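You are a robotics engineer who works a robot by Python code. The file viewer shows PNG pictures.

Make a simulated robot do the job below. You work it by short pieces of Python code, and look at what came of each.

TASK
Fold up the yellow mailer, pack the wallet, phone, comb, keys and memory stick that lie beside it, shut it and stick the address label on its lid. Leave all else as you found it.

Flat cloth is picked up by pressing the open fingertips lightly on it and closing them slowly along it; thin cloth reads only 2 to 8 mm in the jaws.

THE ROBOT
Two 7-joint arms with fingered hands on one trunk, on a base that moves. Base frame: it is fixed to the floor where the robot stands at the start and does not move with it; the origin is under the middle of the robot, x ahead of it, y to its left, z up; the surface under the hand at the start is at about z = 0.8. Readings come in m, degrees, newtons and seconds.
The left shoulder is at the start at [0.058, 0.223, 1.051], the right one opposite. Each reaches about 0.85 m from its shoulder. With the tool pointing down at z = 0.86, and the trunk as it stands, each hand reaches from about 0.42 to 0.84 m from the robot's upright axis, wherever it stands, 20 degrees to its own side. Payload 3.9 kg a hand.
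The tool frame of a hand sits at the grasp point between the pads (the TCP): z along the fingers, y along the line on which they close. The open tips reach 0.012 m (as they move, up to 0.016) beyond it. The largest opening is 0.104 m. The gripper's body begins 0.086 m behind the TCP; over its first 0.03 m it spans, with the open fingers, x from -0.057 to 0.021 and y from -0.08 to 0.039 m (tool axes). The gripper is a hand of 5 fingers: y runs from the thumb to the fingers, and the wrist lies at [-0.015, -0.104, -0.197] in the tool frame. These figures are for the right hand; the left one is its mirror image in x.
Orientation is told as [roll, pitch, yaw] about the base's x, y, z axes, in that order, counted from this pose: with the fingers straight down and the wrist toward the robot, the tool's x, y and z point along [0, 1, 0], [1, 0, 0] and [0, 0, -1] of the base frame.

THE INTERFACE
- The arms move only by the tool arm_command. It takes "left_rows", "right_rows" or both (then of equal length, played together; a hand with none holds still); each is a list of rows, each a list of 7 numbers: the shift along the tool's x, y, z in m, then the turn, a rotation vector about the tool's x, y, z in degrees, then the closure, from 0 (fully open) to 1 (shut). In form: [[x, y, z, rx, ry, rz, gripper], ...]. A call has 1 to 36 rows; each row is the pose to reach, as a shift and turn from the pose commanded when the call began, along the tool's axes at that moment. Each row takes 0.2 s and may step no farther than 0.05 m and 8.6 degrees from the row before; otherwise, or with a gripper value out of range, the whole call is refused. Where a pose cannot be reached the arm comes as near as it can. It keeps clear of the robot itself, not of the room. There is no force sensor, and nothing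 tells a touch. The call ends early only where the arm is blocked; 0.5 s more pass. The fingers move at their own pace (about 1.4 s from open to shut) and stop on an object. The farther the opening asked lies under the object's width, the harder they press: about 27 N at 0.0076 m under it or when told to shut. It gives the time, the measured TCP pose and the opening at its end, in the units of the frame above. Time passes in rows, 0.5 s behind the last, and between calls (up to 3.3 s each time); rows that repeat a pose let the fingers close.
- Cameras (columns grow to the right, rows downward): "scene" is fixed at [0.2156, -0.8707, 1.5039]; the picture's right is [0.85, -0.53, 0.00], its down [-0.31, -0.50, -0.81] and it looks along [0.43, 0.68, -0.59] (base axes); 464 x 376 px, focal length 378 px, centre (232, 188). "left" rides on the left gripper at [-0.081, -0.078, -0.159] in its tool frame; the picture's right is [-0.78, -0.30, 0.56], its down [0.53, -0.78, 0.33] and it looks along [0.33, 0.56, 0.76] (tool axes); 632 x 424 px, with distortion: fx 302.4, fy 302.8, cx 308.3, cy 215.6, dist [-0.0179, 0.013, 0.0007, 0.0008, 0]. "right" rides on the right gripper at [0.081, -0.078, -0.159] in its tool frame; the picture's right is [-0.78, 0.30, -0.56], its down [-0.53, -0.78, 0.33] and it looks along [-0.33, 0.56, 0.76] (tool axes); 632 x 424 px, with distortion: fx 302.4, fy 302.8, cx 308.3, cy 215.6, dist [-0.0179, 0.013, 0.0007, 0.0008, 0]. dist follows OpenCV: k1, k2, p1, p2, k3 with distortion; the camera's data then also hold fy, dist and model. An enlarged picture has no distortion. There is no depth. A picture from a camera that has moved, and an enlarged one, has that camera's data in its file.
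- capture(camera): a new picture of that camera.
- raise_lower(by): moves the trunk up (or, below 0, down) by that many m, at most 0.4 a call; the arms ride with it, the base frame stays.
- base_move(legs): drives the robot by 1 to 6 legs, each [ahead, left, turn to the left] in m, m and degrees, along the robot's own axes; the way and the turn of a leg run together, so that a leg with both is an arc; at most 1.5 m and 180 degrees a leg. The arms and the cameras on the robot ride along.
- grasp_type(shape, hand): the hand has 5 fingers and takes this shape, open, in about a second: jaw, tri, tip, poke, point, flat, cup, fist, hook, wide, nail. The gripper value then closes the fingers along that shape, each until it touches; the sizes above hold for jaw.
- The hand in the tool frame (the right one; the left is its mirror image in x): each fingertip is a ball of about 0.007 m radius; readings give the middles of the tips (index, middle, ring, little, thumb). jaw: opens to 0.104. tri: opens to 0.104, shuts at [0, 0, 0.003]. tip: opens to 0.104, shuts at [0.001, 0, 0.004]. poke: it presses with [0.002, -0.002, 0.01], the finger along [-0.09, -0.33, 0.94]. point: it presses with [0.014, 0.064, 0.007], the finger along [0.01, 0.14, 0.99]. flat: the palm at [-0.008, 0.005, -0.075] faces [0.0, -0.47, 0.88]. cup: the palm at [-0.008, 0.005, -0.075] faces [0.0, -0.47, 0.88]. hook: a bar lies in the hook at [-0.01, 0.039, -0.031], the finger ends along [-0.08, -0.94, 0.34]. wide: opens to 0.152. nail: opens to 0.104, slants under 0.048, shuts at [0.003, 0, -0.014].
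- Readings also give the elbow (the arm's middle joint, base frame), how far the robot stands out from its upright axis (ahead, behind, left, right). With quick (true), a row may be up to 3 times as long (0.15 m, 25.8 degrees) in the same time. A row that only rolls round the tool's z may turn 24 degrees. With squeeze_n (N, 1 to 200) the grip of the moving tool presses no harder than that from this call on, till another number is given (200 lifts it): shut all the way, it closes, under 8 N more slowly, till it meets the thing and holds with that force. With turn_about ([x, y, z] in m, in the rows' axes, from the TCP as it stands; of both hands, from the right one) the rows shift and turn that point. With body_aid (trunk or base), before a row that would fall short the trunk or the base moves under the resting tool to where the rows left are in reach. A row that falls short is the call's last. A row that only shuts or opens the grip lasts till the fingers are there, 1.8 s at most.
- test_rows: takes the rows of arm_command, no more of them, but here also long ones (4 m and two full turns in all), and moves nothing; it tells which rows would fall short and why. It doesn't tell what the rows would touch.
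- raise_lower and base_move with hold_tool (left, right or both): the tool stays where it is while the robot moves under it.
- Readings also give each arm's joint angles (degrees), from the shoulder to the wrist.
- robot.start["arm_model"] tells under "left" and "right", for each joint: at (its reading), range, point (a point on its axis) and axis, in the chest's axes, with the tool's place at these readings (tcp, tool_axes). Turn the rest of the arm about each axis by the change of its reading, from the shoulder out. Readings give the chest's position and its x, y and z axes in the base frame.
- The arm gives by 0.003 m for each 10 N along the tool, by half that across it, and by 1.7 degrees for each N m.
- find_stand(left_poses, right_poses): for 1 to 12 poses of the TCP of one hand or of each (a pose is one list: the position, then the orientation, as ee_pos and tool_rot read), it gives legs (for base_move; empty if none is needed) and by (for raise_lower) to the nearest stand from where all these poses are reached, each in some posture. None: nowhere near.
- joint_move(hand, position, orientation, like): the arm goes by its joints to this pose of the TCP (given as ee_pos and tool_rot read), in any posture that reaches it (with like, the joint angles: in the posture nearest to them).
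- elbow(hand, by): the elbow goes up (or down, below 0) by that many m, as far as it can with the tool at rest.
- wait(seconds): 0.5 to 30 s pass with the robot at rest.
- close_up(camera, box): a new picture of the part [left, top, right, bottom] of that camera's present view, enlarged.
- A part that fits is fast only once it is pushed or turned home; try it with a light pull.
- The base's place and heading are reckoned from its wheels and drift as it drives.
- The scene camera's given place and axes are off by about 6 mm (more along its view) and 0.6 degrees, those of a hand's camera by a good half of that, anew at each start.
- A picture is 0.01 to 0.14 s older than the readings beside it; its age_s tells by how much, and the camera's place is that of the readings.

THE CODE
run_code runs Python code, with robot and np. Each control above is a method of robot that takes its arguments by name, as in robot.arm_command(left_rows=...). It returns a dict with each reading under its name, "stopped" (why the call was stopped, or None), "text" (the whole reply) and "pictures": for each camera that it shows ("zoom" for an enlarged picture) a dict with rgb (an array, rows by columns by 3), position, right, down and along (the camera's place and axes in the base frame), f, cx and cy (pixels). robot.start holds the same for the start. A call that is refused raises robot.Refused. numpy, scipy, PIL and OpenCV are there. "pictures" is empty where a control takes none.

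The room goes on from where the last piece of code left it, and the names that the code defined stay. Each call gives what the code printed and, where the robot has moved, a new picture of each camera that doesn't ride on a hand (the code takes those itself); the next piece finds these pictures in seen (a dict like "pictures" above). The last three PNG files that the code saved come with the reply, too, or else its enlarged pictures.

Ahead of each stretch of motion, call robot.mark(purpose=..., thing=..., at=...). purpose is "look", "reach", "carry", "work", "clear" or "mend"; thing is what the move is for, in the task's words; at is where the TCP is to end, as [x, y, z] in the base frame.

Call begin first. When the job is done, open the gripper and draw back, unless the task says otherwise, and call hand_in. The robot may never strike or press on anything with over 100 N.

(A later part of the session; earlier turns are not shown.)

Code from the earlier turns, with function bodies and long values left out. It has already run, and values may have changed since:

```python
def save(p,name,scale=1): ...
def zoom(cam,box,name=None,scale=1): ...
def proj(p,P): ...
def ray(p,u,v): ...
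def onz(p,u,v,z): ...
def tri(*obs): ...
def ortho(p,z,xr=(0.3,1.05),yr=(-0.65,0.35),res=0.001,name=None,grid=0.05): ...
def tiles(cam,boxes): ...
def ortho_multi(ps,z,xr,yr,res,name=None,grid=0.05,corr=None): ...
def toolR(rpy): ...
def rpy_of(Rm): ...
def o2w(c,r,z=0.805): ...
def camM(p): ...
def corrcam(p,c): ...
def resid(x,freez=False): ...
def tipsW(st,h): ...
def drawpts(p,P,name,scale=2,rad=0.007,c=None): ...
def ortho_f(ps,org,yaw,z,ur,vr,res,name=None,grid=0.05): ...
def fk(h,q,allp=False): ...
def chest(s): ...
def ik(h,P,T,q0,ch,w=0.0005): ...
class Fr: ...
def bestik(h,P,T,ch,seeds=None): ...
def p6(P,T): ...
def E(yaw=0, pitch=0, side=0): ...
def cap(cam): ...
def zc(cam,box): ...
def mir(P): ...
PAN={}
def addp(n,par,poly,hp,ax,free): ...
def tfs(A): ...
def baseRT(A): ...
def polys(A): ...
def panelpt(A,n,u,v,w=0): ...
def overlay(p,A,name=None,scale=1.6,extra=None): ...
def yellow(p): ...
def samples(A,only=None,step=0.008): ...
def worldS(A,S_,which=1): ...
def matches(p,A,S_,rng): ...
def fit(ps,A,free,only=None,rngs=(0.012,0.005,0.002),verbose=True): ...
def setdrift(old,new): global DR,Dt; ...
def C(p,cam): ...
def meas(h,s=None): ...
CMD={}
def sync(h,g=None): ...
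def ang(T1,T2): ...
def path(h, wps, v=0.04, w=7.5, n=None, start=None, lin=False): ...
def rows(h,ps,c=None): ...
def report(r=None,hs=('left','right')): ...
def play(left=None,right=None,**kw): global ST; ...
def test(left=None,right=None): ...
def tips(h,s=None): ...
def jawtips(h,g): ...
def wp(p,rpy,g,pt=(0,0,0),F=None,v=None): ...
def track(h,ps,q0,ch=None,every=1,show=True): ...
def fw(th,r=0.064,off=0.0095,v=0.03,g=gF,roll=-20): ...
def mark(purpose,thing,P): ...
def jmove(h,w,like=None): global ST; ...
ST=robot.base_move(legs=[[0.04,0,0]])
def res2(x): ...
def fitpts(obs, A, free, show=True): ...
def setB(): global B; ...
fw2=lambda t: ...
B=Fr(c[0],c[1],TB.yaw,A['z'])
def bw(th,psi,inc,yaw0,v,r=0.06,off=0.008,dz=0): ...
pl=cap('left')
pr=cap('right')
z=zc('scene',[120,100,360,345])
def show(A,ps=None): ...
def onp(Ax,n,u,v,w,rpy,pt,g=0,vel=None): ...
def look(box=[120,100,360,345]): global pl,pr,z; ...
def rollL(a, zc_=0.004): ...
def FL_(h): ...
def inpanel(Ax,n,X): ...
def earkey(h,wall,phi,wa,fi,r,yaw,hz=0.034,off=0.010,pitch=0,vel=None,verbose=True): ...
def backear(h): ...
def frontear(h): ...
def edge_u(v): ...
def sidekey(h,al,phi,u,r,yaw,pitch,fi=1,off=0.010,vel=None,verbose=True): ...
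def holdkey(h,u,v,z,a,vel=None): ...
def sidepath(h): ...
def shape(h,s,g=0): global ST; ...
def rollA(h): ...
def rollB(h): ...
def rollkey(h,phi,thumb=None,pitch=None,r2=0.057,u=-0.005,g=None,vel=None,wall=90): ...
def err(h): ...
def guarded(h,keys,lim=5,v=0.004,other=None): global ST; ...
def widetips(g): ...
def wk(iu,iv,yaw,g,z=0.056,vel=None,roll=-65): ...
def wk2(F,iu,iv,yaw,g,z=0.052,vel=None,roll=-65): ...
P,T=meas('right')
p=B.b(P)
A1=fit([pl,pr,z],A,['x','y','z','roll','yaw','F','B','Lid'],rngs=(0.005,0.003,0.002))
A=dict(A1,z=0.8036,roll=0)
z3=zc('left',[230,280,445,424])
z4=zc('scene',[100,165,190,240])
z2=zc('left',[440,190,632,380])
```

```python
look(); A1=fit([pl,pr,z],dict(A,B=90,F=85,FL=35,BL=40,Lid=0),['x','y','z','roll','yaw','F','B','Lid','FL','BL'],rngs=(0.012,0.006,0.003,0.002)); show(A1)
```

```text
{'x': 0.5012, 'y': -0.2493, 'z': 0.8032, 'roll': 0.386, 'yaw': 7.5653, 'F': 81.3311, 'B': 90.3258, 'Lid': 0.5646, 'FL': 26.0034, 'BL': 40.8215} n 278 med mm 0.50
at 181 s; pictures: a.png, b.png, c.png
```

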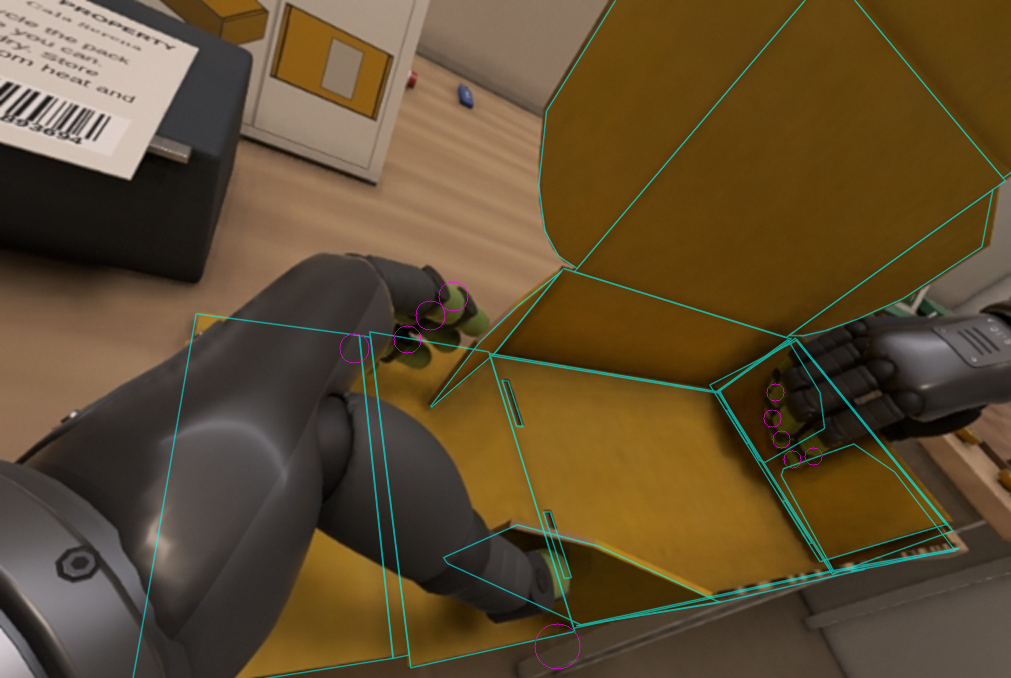

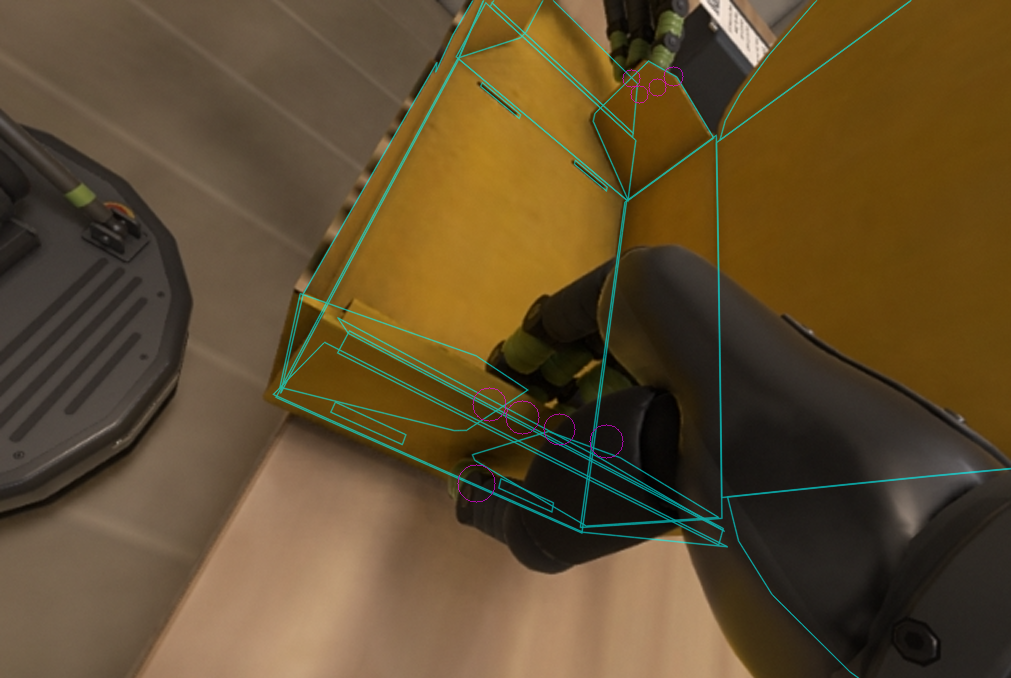

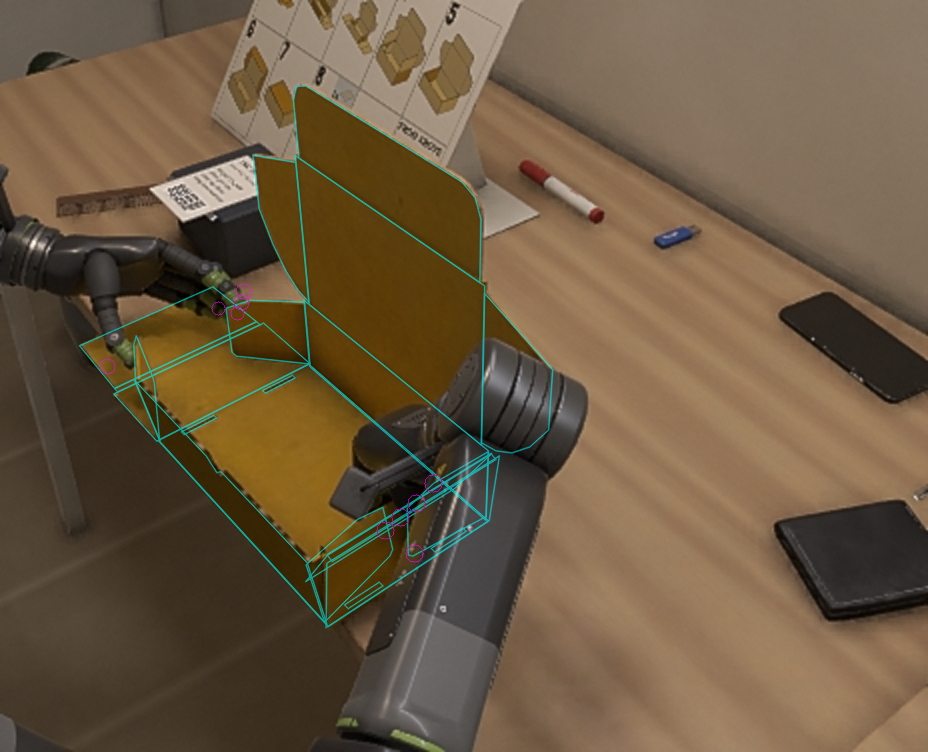

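```python
A=dict(A1,z=0.8036,roll=0); setB()
z4=zc('right',[160,170,265,260]); overlay(z4,dict(A,SR=90,MR=80,IR=90),'a.png',1.5)
z2=zc('left',[440,260,632,400]); overlay(z2,dict(A,SR=90,MR=80,IR=90),'b.png',1.5)
z5=zc('scene',[180,250,250,315]); overlay(z5,dict(A,SR=90,MR=80,IR=90),'c.png',1.5)
```

```text
at 181 s; pictures: a.png, b.png, c.png
```

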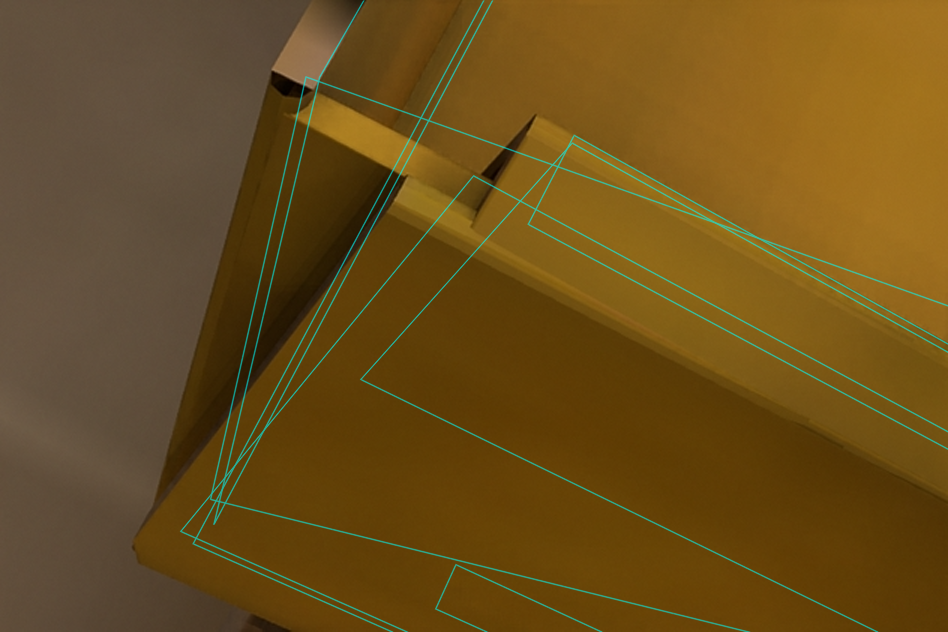

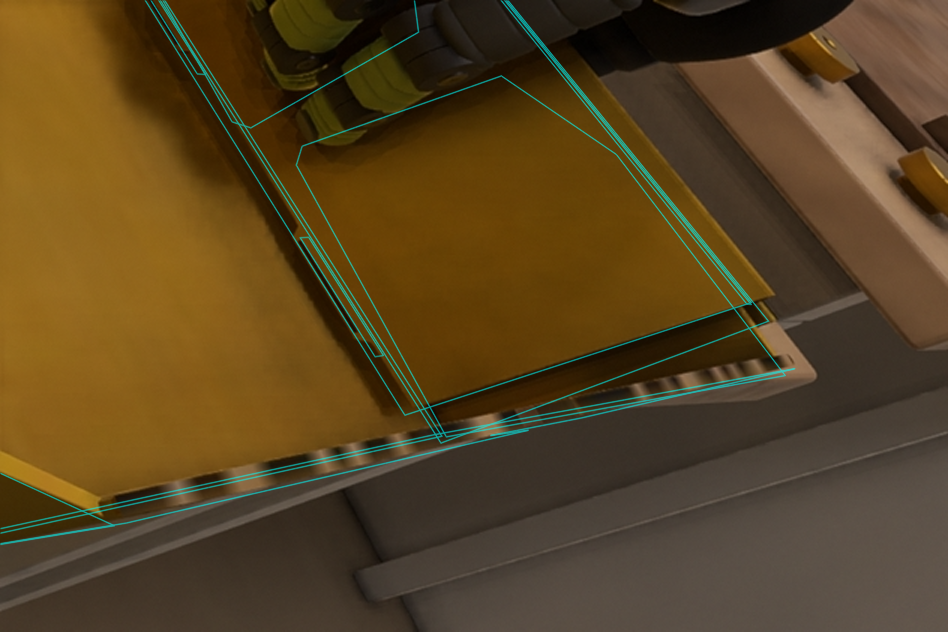

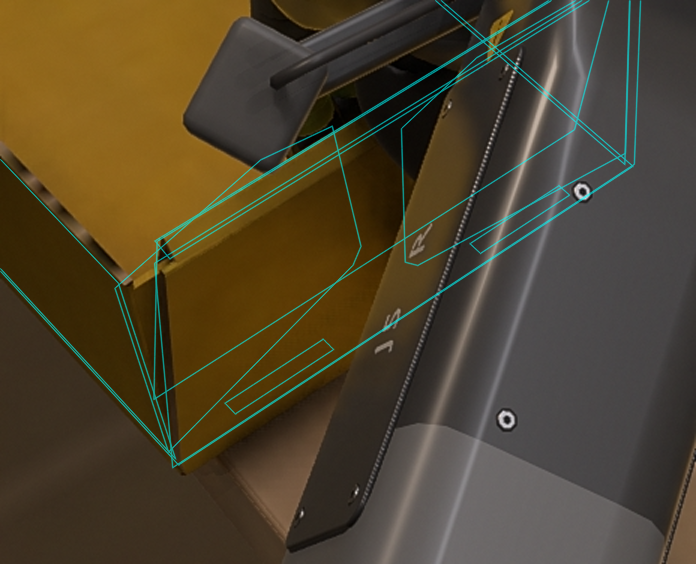

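```python
print(B.b(CMD['left'][0]),B.b(CMD['right'][0]))
k1=wk2(B,0.053,0.160,0,0.36,z=0.058); k2=wk2(B,0.050,0.164,0,0.42,z=0.058)
pL=path('left',[k1,k2],v=0.007,w=3)
pR=path('right',[wp((-0.005,-0.110,0.035),(0,0,88),0.60)],n=3)
mark('work','mailer',k2[0])
r=play(pL,pR)
look(); A1=fit([pl,pr,z],dict(A,B=90,F=87,FL=48,BL=48,Lid=0),['x','y','z','roll','yaw','F','B','Lid','FL','BL'],rngs=(0.012,0.006,0.003,0.002)); show(A1); print(B.b(tips('left')))
z4=zc('right',[160,170,265,260]); save(z4,'c.png',1.5)
```

```text
[-0.0196  0.1792  0.0519] [-0.0046 -0.1168  0.0336]
["left joints allow a turn about the tool's z of: [170.0, 0.0]", "right joints allow a turn about the tool's z of: [60.0, -330.0]"]
t 182.8
left box [0.0006 0.1688 0.0583] rpy [-65.9  -0.4  -0.1] err mm [ 1.7 -0.5  4.4] deg 1.0 gap 0.0919 q [ -3.  49. -15. 106. 104. -28.  10.]
right box [-0.0035 -0.1099  0.0371] rpy [-0.2  0.  87.6] err mm [1.5 0.1 2.1] deg 0.4 gap 0.0432 q [  36.   24.  -33.   95. -111.   88.  128.]
{'x': 0.5059, 'y': -0.251, 'z': 0.8039, 'roll': 0.1312, 'yaw': 5.2697, 'F': 88.0665, 'B': 91.1848, 'Lid': -3.5808, 'FL': 34.8247, 'BL': 44.3678} n 153 med mm 1.11
[[ 0.0494  0.1608  0.061 ]
 [ 0.0514  0.1697  0.0466]
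 [ 0.0498  0.1801  0.033 ]
 [ 0.0499  0.201   0.0255]
 [-0.0463  0.1655  0.0561]]
at 183 s; pictures: scene, a.png, b.png, c.png
```

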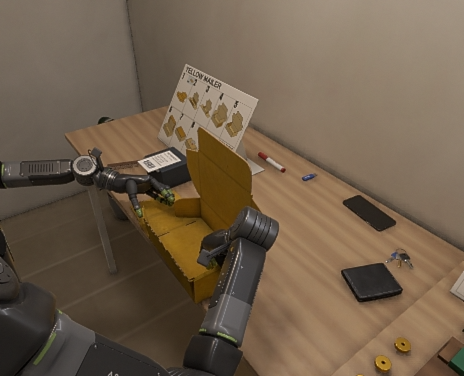

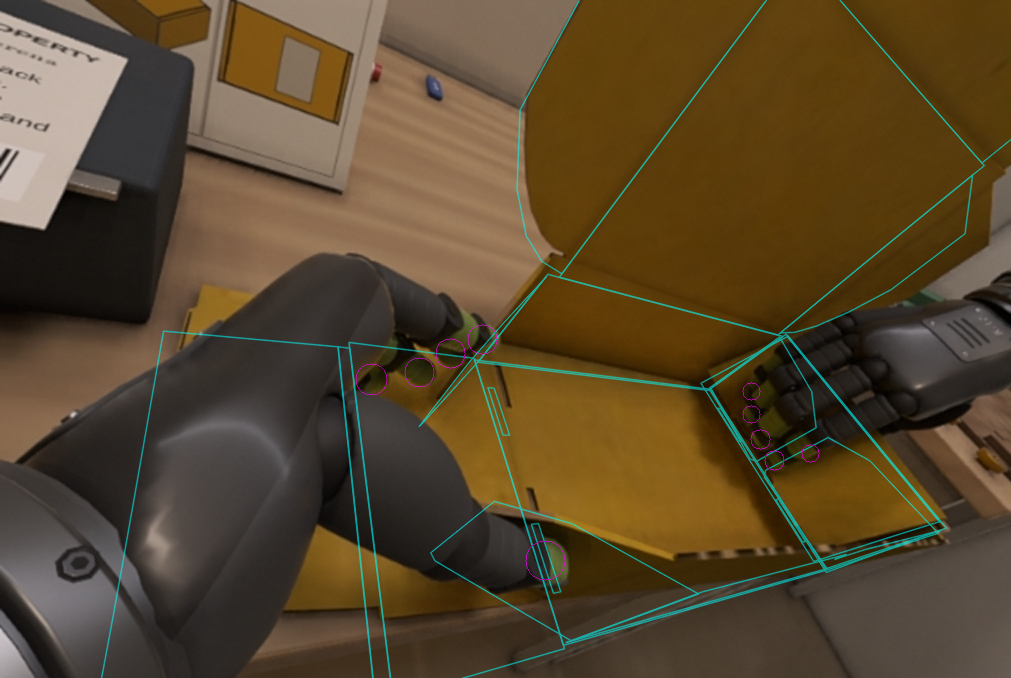

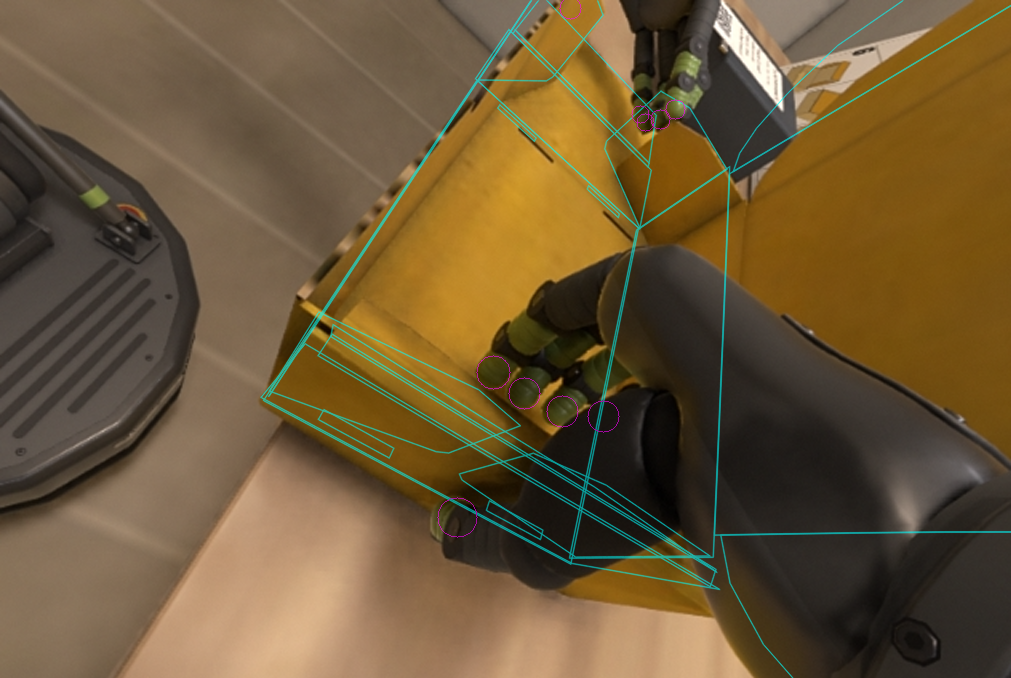

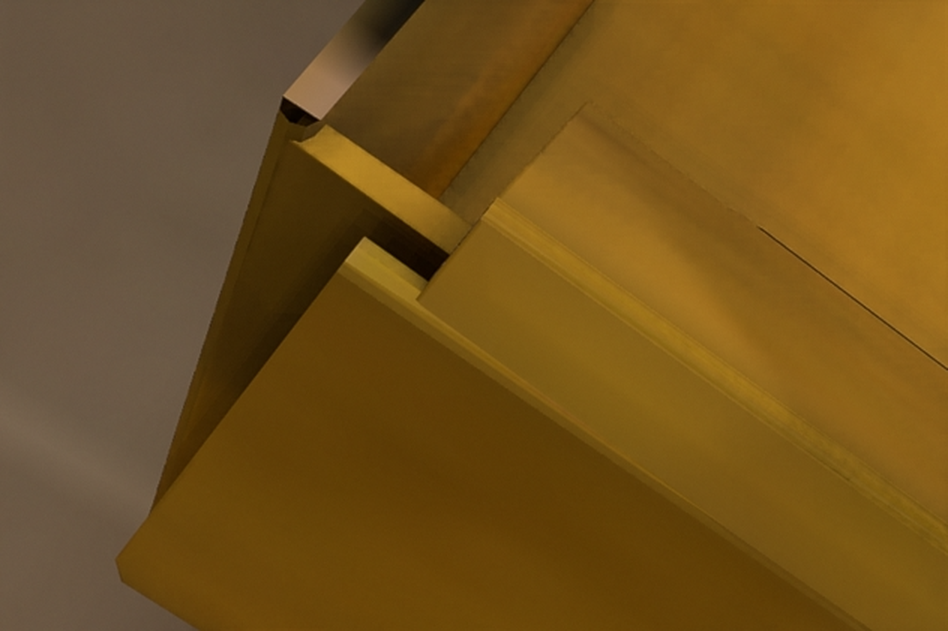

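```python
obs=[(pl,1.6,(498,366),'base',0.058,0.119),(pl,1.6,(509,406),'base',0.0255,0.119),(pl,1.6,(530,489),'base',-0.0255,0.119),(pl,1.6,(201,286),'IL',0.073,0.286),(pl,1.6,(553,254),'B',0.1545,0.1225),(pl,1.6,(674,555),'F',-0.1565,0.1225),(pl,1.6,(948,541),'F',-0.1565,-0.1225),
     (pr,1.6,(519,129),'base',-0.058,0.119),(pr,1.6,(552,160),'base',-0.0255,0.119),(pr,1.6,(604,212),'base',0.0255,0.119),(pr,1.6,(299,296),'F',-0.1565,-0.1225)]
A1=fitpts(obs,dict(A,yaw=2,BL=52,FL=32,Lid=0,B=90),['x','y','z','yaw','roll','F','B'])
A1=fit([pl,pr,z],A1,['x','y','z','yaw','F','B','BL','FL','Lid','pitch','roll'],rngs=(0.006,0.004,0.002))
show(A1); print(PAN['SR']['poly'],PAN['F']['poly'])
```

```text
{'x': 0.5156, 'y': -0.2562, 'z': 0.8036, 'yaw': 0.6185, 'roll': 0.0748, 'F': 83.4977, 'B': 89.1651} res mm [-0.3 -0.5 -0.2  1.  -0.2 -0.5  1.1 -0.1 -1.9  0.8  1.9 -0.8 -0.1  0.3 -0.1 -0.9  0.7  1.1 -0.7 -0.6  0.3 -0.4]
{'x': 0.5162, 'y': -0.2552, 'z': 0.8027, 'yaw': 0.9389, 'F': 83.8409, 'B': 90.2114, 'BL': 52.0694, 'FL': -9.2907, 'Lid': 0.0184, 'pitch': -0.4438, 'roll': 0.4128} n 304 med mm 0.57
[[-0.08   -0.125   0.    ]
 [-0.08   -0.2035  0.    ]
 [ 0.08   -0.2035  0.    ]
 [ 0.08   -0.125   0.    ]] [[-0.0787 -0.1225  0.    ]
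 [-0.0787  0.1225  0.    ]
 [-0.1565  0.1225  0.    ]
 [-0.1565  0.0105  0.    ]
 [-0.146   0.      0.    ]
 [-0.1565 -0.0105  0.    ]
 [-0.1565 -0.1225  0.    ]]
at 183 s; pictures: a.png, b.png, c.png
```

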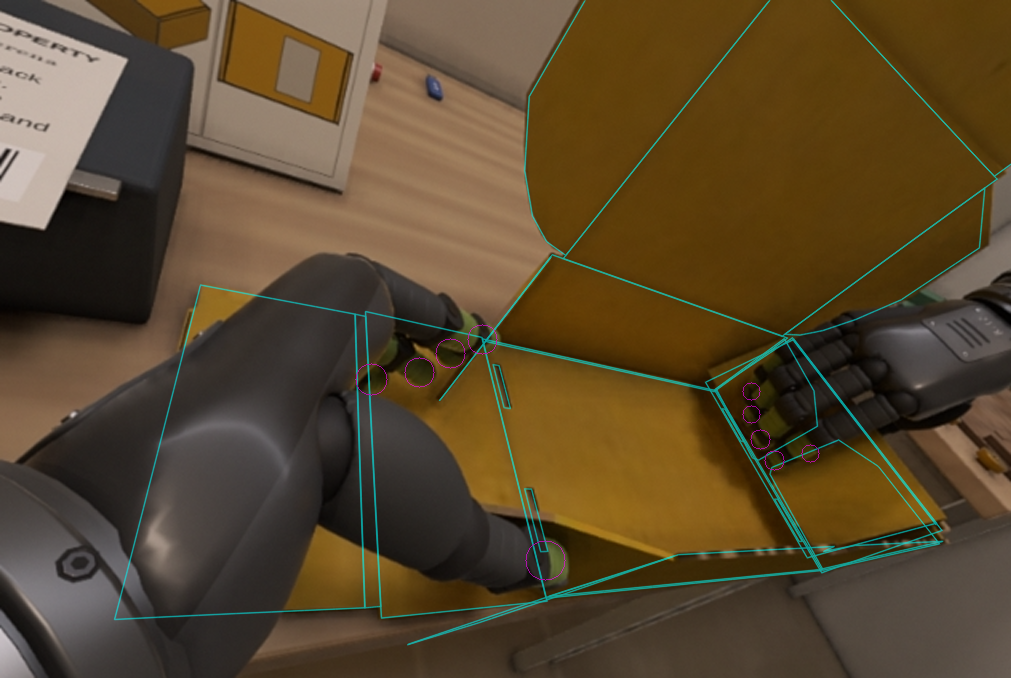

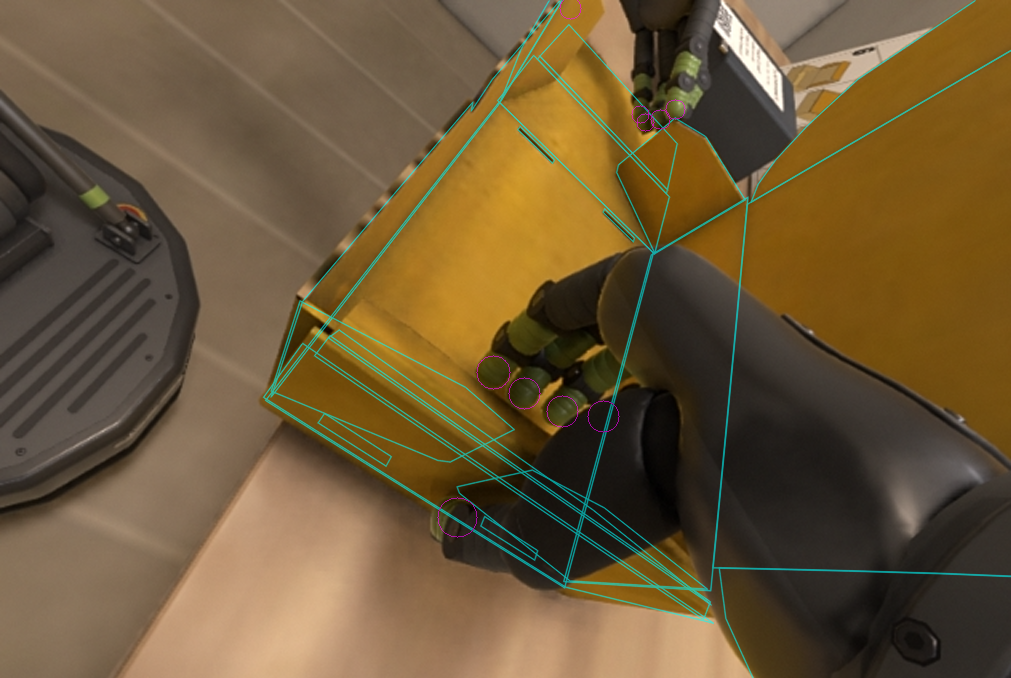

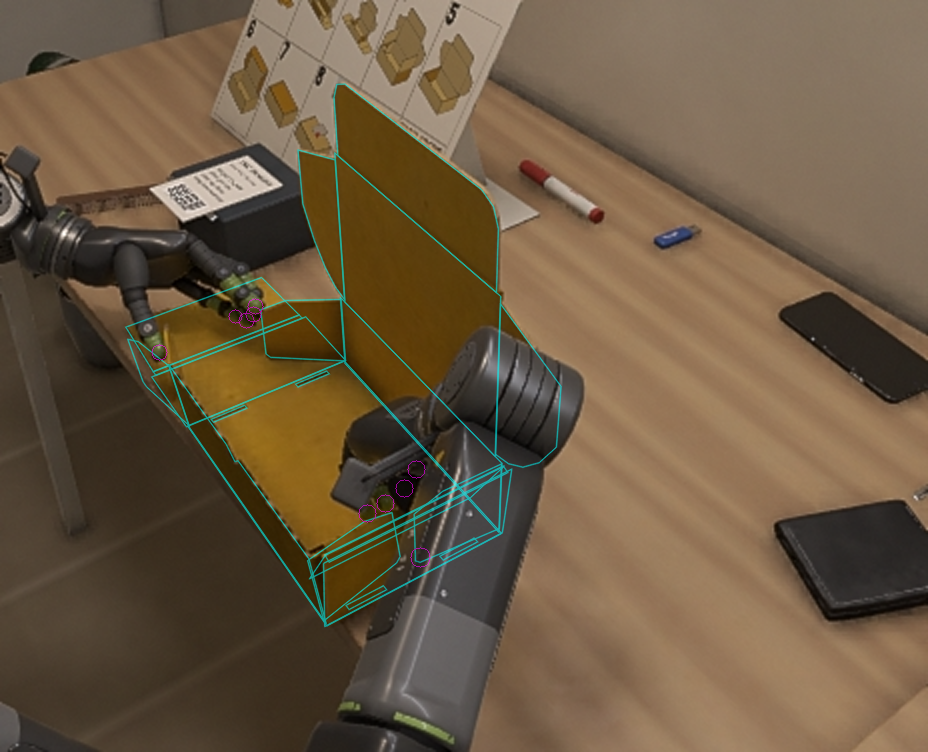

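```python
A=dict(A1,z=0.8036,roll=0,pitch=0,FL=25); setB()
A=fit([pl,pr,z],A,['FL','BL'],rngs=(0.008,0.004,0.002)); report()
X=tips('left'); print(B.b(X))
print('BL',np.round(inpanel({},'BL',X[:4])-[0.0787,0.1225,0],4)); print('FL',np.round(inpanel({},'FL',X[4])-[-0.0787,0.1225,0],4))
print([round(edge_u(v),3) for v in(-0.125,0,0.125,0.2,0.286)])
z3=zc('left',[230,150,380,300]); overlay(z3,A,'a.png',1.5)
z3=zc('left',[250,280,460,420]); overlay(z3,A,'b.png',1.5)
z4=zc('right',[330,0,490,160]); overlay(z4,A,'c.png',1.5)
```

```text
{'FL': 12.5168, 'BL': 52.4407} n 309 med mm 0.79
left box [-0.0338  0.174   0.0583] rpy [-65.9  -0.4   6.6] err mm [ 1.7 -0.3  4.4] deg 1.0 gap 0.0919 q [ -3.  49. -15. 106. 104. -28.  10.]
right box [-0.0057 -0.1034  0.0371] rpy [-0.2  0.  94.3] err mm [1.4 0.2 2.1] deg 0.4 gap 0.0432 q [  36.   24.  -33.   95. -111.   88.  128.]
[[ 0.0156  0.1717  0.061 ]
 [ 0.0165  0.1807  0.0466]
 [ 0.0138  0.1909  0.033 ]
 [ 0.0114  0.2117  0.0255]
 [-0.08    0.1652  0.0561]]
BL [[ 0.062   0.0798 -0.0014]
 [ 0.0476  0.0846 -0.0092]
 [ 0.0341  0.0931 -0.0155]
 [ 0.0266  0.1076 -0.0305]]
FL [-0.0567  0.0428 -0.0053]
[np.float64(-0.069), np.float64(-0.075), np.float64(-0.081), np.float64(-0.085), np.float64(-0.089)]
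at 183 s; pictures: a.png, b.png, c.png
```

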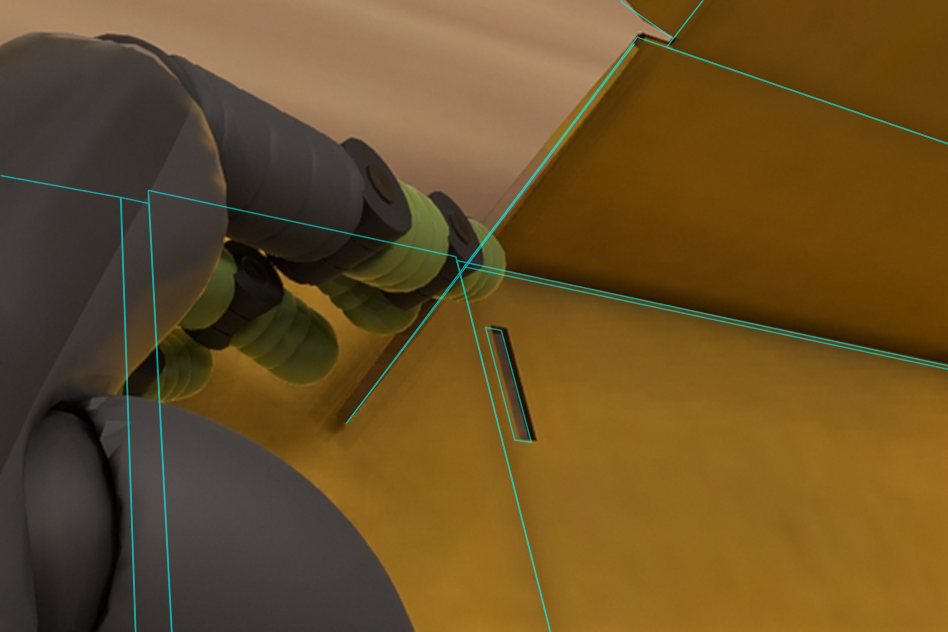

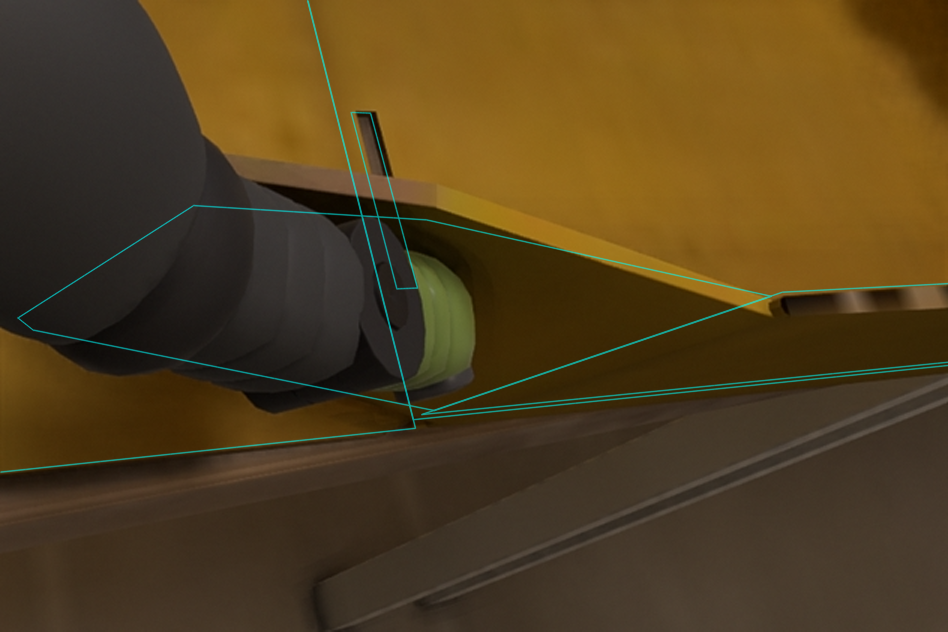

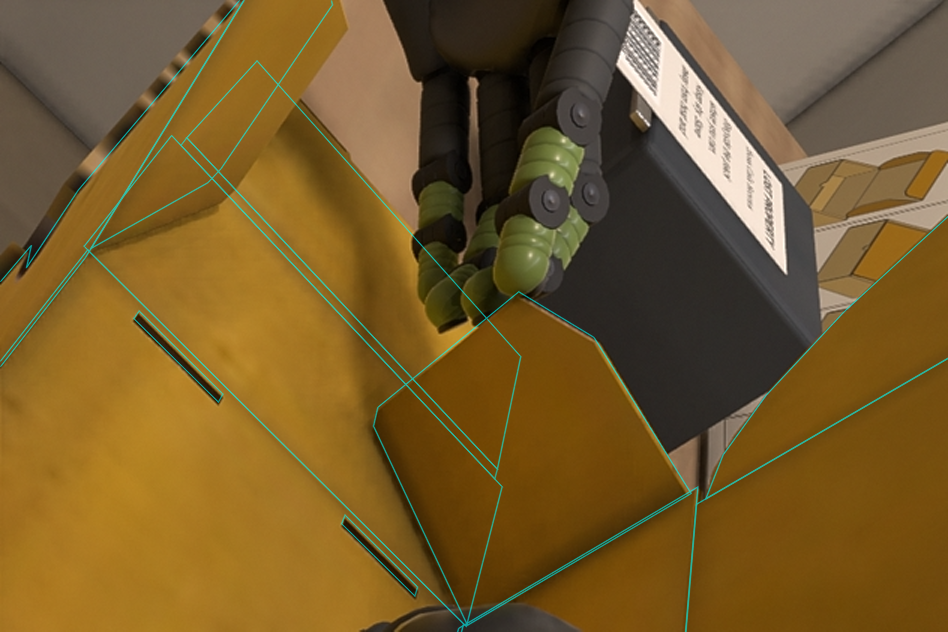

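```python
def S(p,s,u,v): return (p,(u+0.5)/s-0.5,(v+0.5)/s-0.5)
print('label near right',tri(S(pl,1.6,43,229),S(z,2,182,222)))
print('label far right',tri(S(pl,1.6,128,55),S(z,2,278,187)))
print('disp bottom front right',tri(S(pl,1.6,152,320),S(z,2,238,277)))
print('label left corners',onz(*S(z,2,150,186),0.868),onz(*S(z,2,245,156),0.868))
zz=zc('scene',[140,130,230,200]); save(zz,'a.png',1.5)
z3=zc('left',[0,0,200,210]); save(z3,'b.png',1.5)
```

```text
label near right (array([0.522 , 0.067 , 0.8751]), [0.0003, 0.0003])
label far right (array([0.6302, 0.0726, 0.879 ]), [0.0014, 0.0014])
disp bottom front right (array([0.5637, 0.047 , 0.8013]), [0.0027, 0.0027])
label left corners [0.5239 0.1605 0.868 ] [0.6343 0.1643 0.868 ]
at 183 s; pictures: a.png, b.png
```

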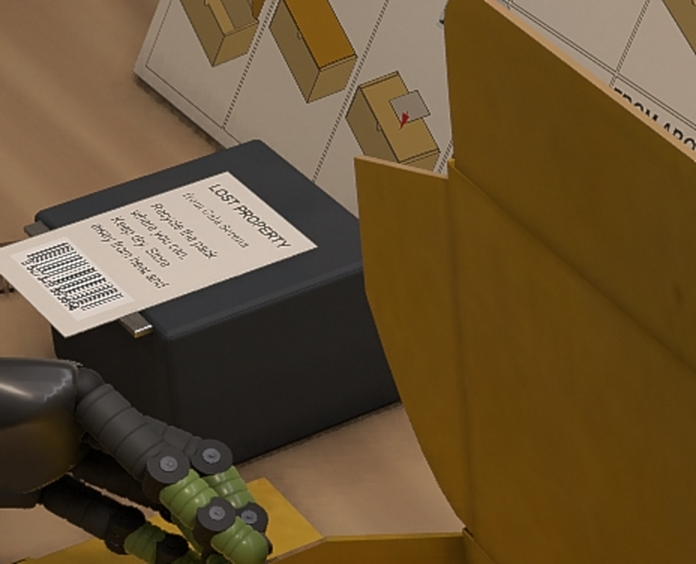

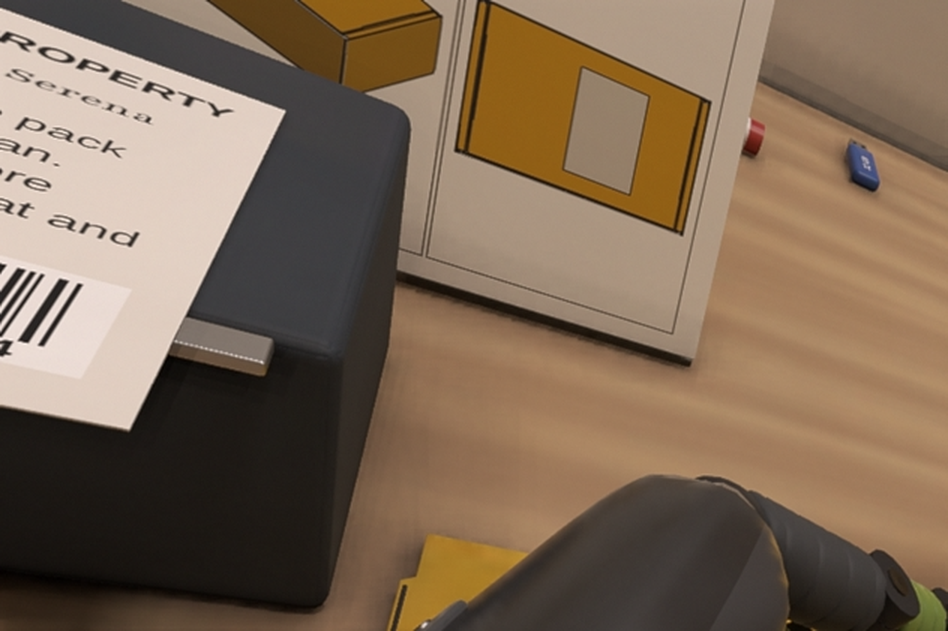

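```python
def two(I,T,z=0.056,vel=None,F=None):
    # left hand, index tip at I=(u,v), thumb tip at T=(u,v)
    d=np.array(I)-np.array(T); span=np.linalg.norm(d); g=float(np.clip(1-(span-0.014)/0.152,0,1))
    yaw=np.degrees(np.arctan2(d[1],d[0]))+np.degrees(0.0025/span)
    return wk2(F or B,I[0],I[1],yaw,g,z=z,vel=vel)
ks=[two((0.028,0.191),(-0.082,0.168),0.057),two((0.055,0.205),(-0.086,0.182),0.055),two((0.078,0.206),(-0.087,0.189),0.053),two((0.078,0.165),(-0.086,0.190),0.053)]
for k in ks: print(np.round(rpy_of(B.R.T@k[1]),1),round(k[2],2),B.b(k[0]+widetips(k[2])@k[1].T).tolist())
pL=path('left',ks,v=0.012,w=5)
pR=path('right',[wp((-0.005,-0.1135,0.033),(0,0,91),0.76)],n=3)
test(pL,pR)
mark('mend','mailer',ks[-1][0])
r=play([CMD['left']]+pL,pR)
look(); A1=fit([pl,pr,z],dict(A,B=86,F=83,FL=8,BL=22,Lid=0),['x','y','z','roll','yaw','F','B','Lid','FL','BL'],rngs=(0.012,0.006,0.003,0.002)); show(A1); print(B.b(tips('left')))
```

```text
[-65.    0.   13.1] 0.35 [[0.027999999999999966, 0.19100000000000006, 0.05700000000000005], [-0.08203521553835023, 0.16802868822956632, 0.05156215327778013]]
[-65.    0.   10.3] 0.15 [[0.054999999999999986, 0.20500000000000004, 0.05500000000000005], [-0.08602791075607975, 0.18203136462911085, 0.04956215327778024]]
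[-65.    0.    6.7] 0.0 [[0.07800000000000003, 0.20600000000000004, 0.05300000000000005], [-0.08702291472432071, 0.18903334331946287, 0.04756215327778024]]
[-65.    0.   -7.8] 0.0 [[0.07799999999999997, 0.16500000000000006, 0.05300000000000005], [-0.08601380082062547, 0.19003803034181946, 0.04756215327778013]]
7 rows: every row is in reach
left fingertips at the last pose, as now bent (base frame): [[0.556, -0.103, 0.853], [0.56, -0.094, 0.838], [0.559, -0.084, 0.824], [0.562, -0.064, 0.817], [0.462, -0.087, 0.847]]
right fingertips at the last pose, as now bent (base frame): [[0.507, -0.342, 0.834], [0.524, -0.341, 0.834], [0.541, -0.34, 0.838], [0.555, -0.338, 0.85], [0.515, -0.401, 0.835]]
["left joints allow a turn about the tool's z of: [90.0, -170.0]", "right joints allow a turn about the tool's z of: [50.0, -330.0]"]
t 185.7
left box [-0.0042  0.1663  0.0454] rpy [-65.6  -0.7  -7.7] err mm [1.3 0.1 3.7] deg 0.9 gap 0.1517 q [ 12.  42. -19.  89. 111. -50.  -4.]
right box [-0.0031 -0.1137  0.0346] rpy [-0.1  0.2 90.6] err mm [ 1.9 -0.2  1.6] deg 0.5 gap 0.0165 q [  34.   26.  -32.   96. -112.   87.  131.]
{'x': 0.5225, 'y': -0.2571, 'z': 0.8069, 'roll': 0.2191, 'yaw': -1.9734, 'F': 87.3494, 'B': 88.6304, 'Lid': -4.1101, 'FL': 8.0, 'BL': 24.7941} n 145 med mm 1.37
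[[ 0.0787  0.1664  0.0579]
 [ 0.0807  0.1715  0.0414]
 [ 0.083   0.1808  0.0294]
 [ 0.0808  0.2089  0.0201]
 [-0.0853  0.191   0.0506]]
at 186 s; pictures: scene, a.png, b.png, c.png
```

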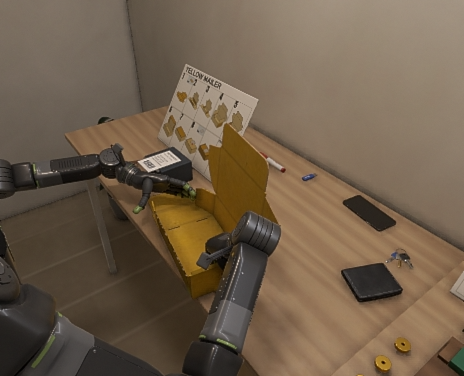

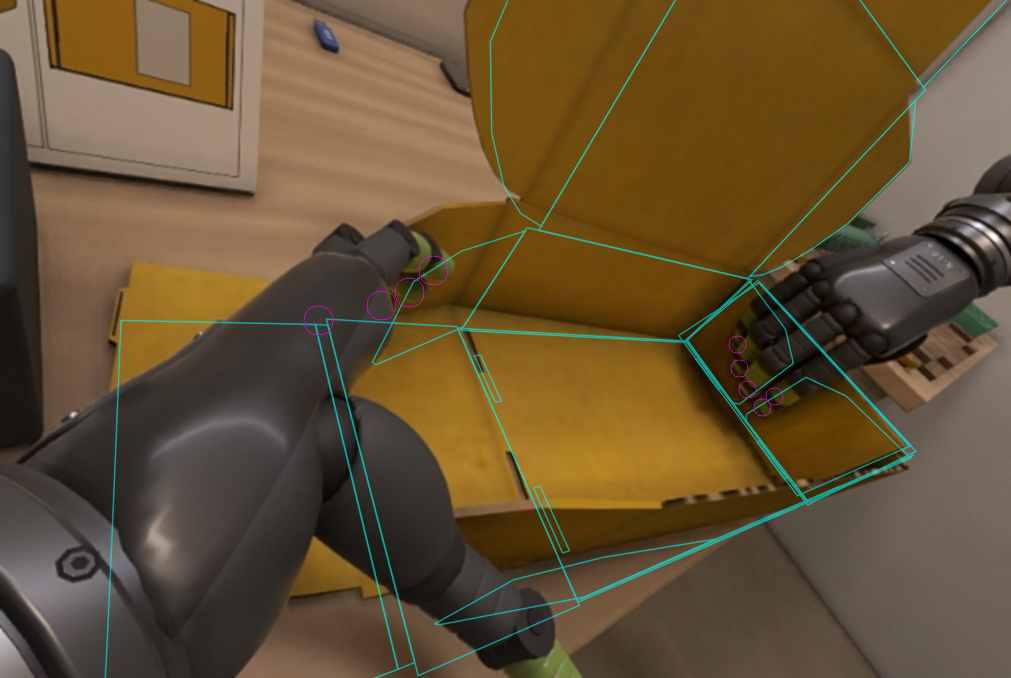

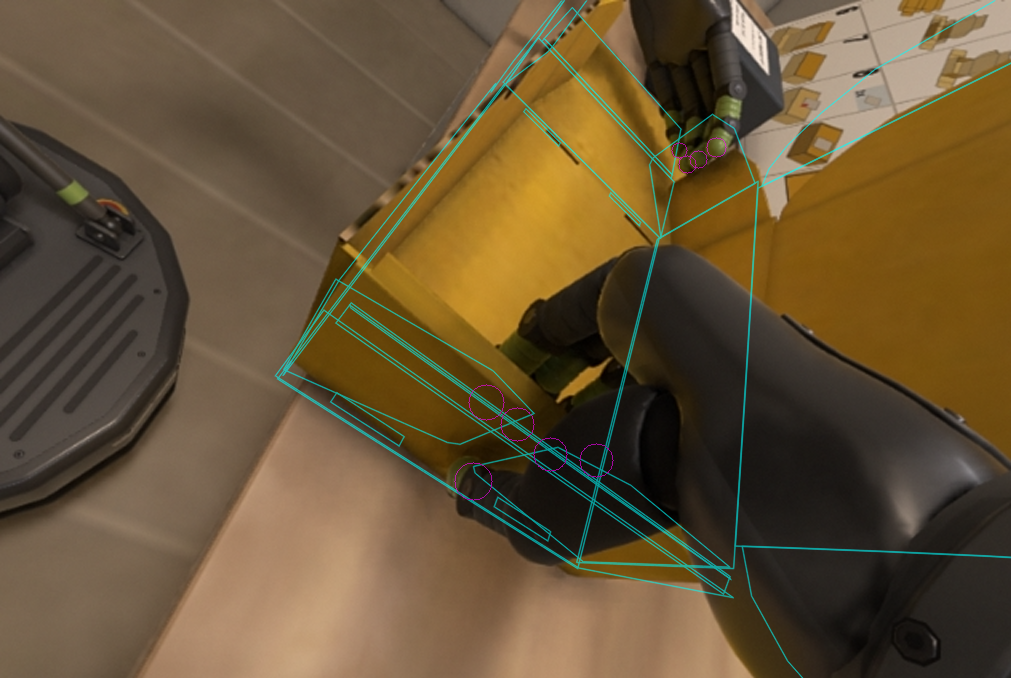

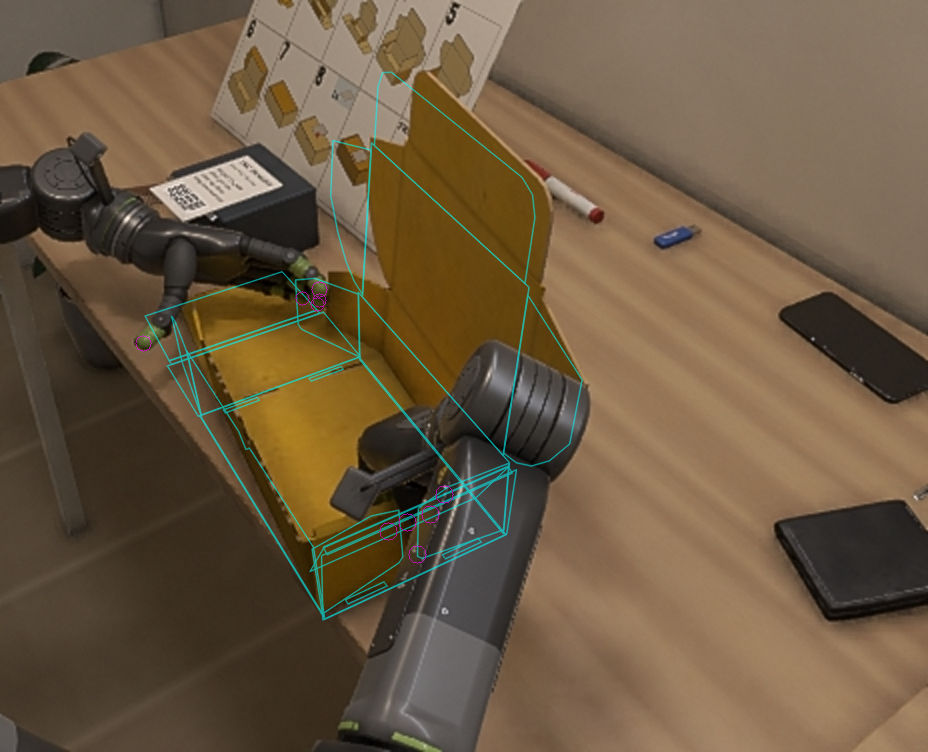

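```python
print(ST['right_fingertips'],ST['right_finger_gap'])
z2=zc('left',[410,160,600,330]); save(z2,'a.png',1.5)
z4=zc('right',[170,130,420,380]); save(z4,'b.png',1.5)
z5=zc('scene',[170,230,270,320]); save(z5,'c.png',1.5)
```

```text
[[0.0059, 0.0147, 0.0034], [-0.0107, 0.0139, 0.0034], [-0.0281, 0.0084, 0.0003], [-0.0424, 0.0109, -0.0115], [0.0001, -0.0164, 0.0027]] 0.0165
at 186 s; pictures: a.png, b.png, c.png
```

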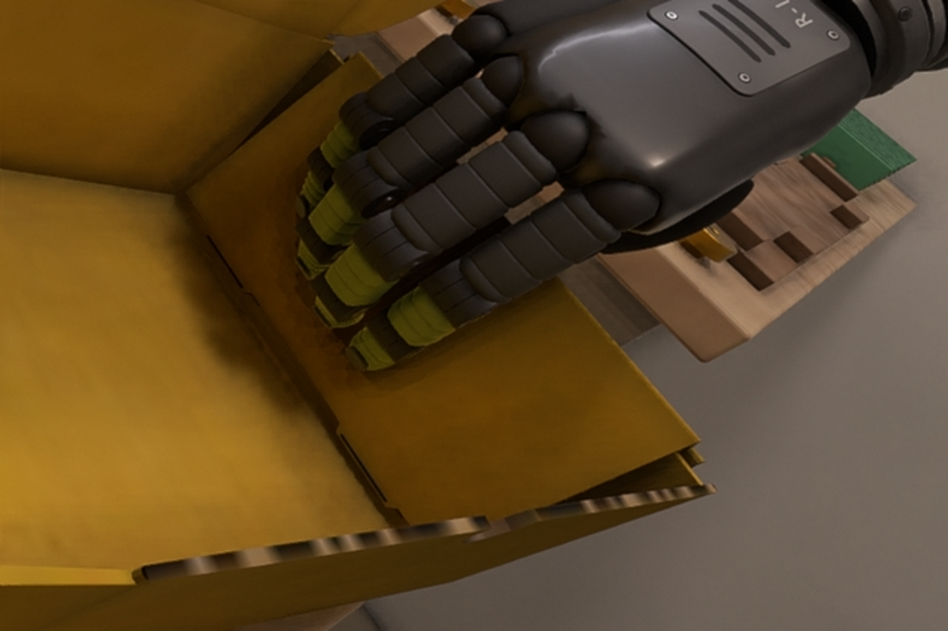

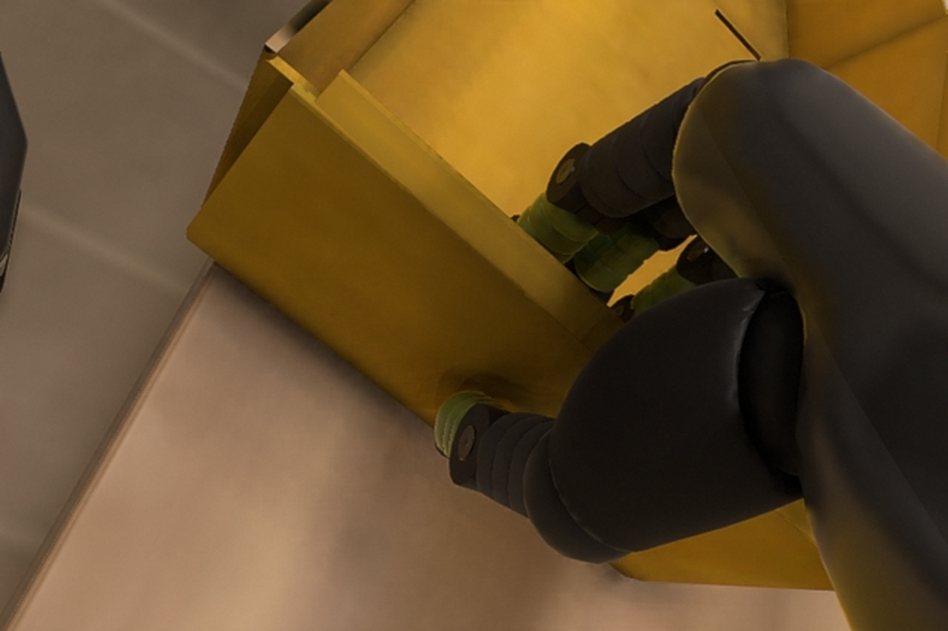

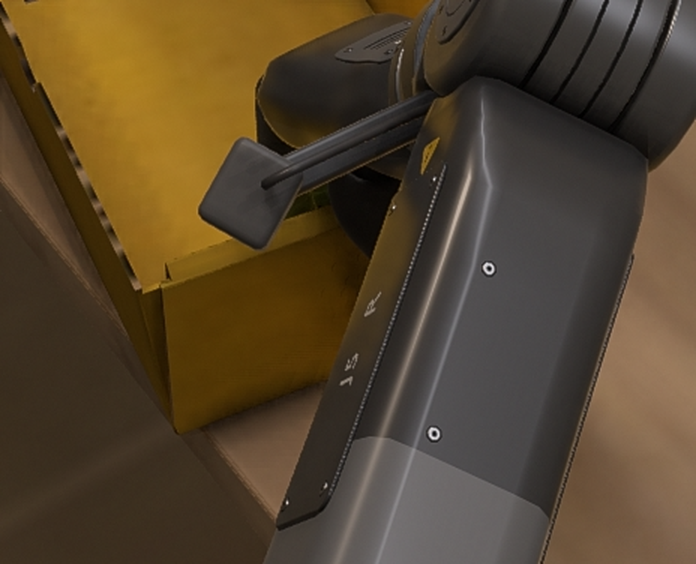

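```python
obs=[(pl,1.6,(470,332),'base',0.058,0.119),(pl,1.6,(509,452),'base',-0.0255,0.119),(pl,1.6,(133,262),'IL',0.073,0.286),(pl,1.6,(508,199),'B',0.1545,0.1225),(pl,1.6,(664,503),'F',-0.1565,0.1225),(pl,1.6,(907,466),'F',-0.1565,-0.1225),
     (pr,1.6,(547,132),'base',-0.058,0.119),(pr,1.6,(578,163),'base',-0.0255,0.119),(pr,1.6,(626,215),'base',0.0255,0.119),(pr,1.6,(342,238),'F',-0.1565,-0.1225),(z,2,(370,138),'DL',0.279,0.183)]
A1=fitpts(obs,dict(A,yaw=-6,BL=0,FL=5,Lid=0,B=83),['x','y','z','yaw','roll','F','B'])
A1=fit([pl,pr,z],A1,['x','y','z','yaw','F','B','BL','FL','Lid','pitch','roll'],rngs=(0.008,0.004,0.002))
show(A1)
```

```text
{'x': 0.5332, 'y': -0.2538, 'z': 0.8038, 'yaw': -7.14, 'roll': 0.2339, 'F': 83.603, 'B': 83.9341} res mm [-2.5 -0.5 -0.2  0.3  0.8  1.  -0.1  2.8  1.  -1.1  1.2  0.7  0.7 -1.5  1.1  0.8  0.2  0.1 -0.   1.2  0.4 -1. ]
{'x': 0.5334, 'y': -0.2541, 'z': 0.8025, 'yaw': -7.0307, 'F': 84.1357, 'B': 82.4495, 'BL': 20.6906, 'FL': 7.8299, 'Lid': 0.688, 'pitch': -1.0586, 'roll': 0.5039} n 366 med mm 0.63
at 186 s; pictures: a.png, b.png, c.png
```

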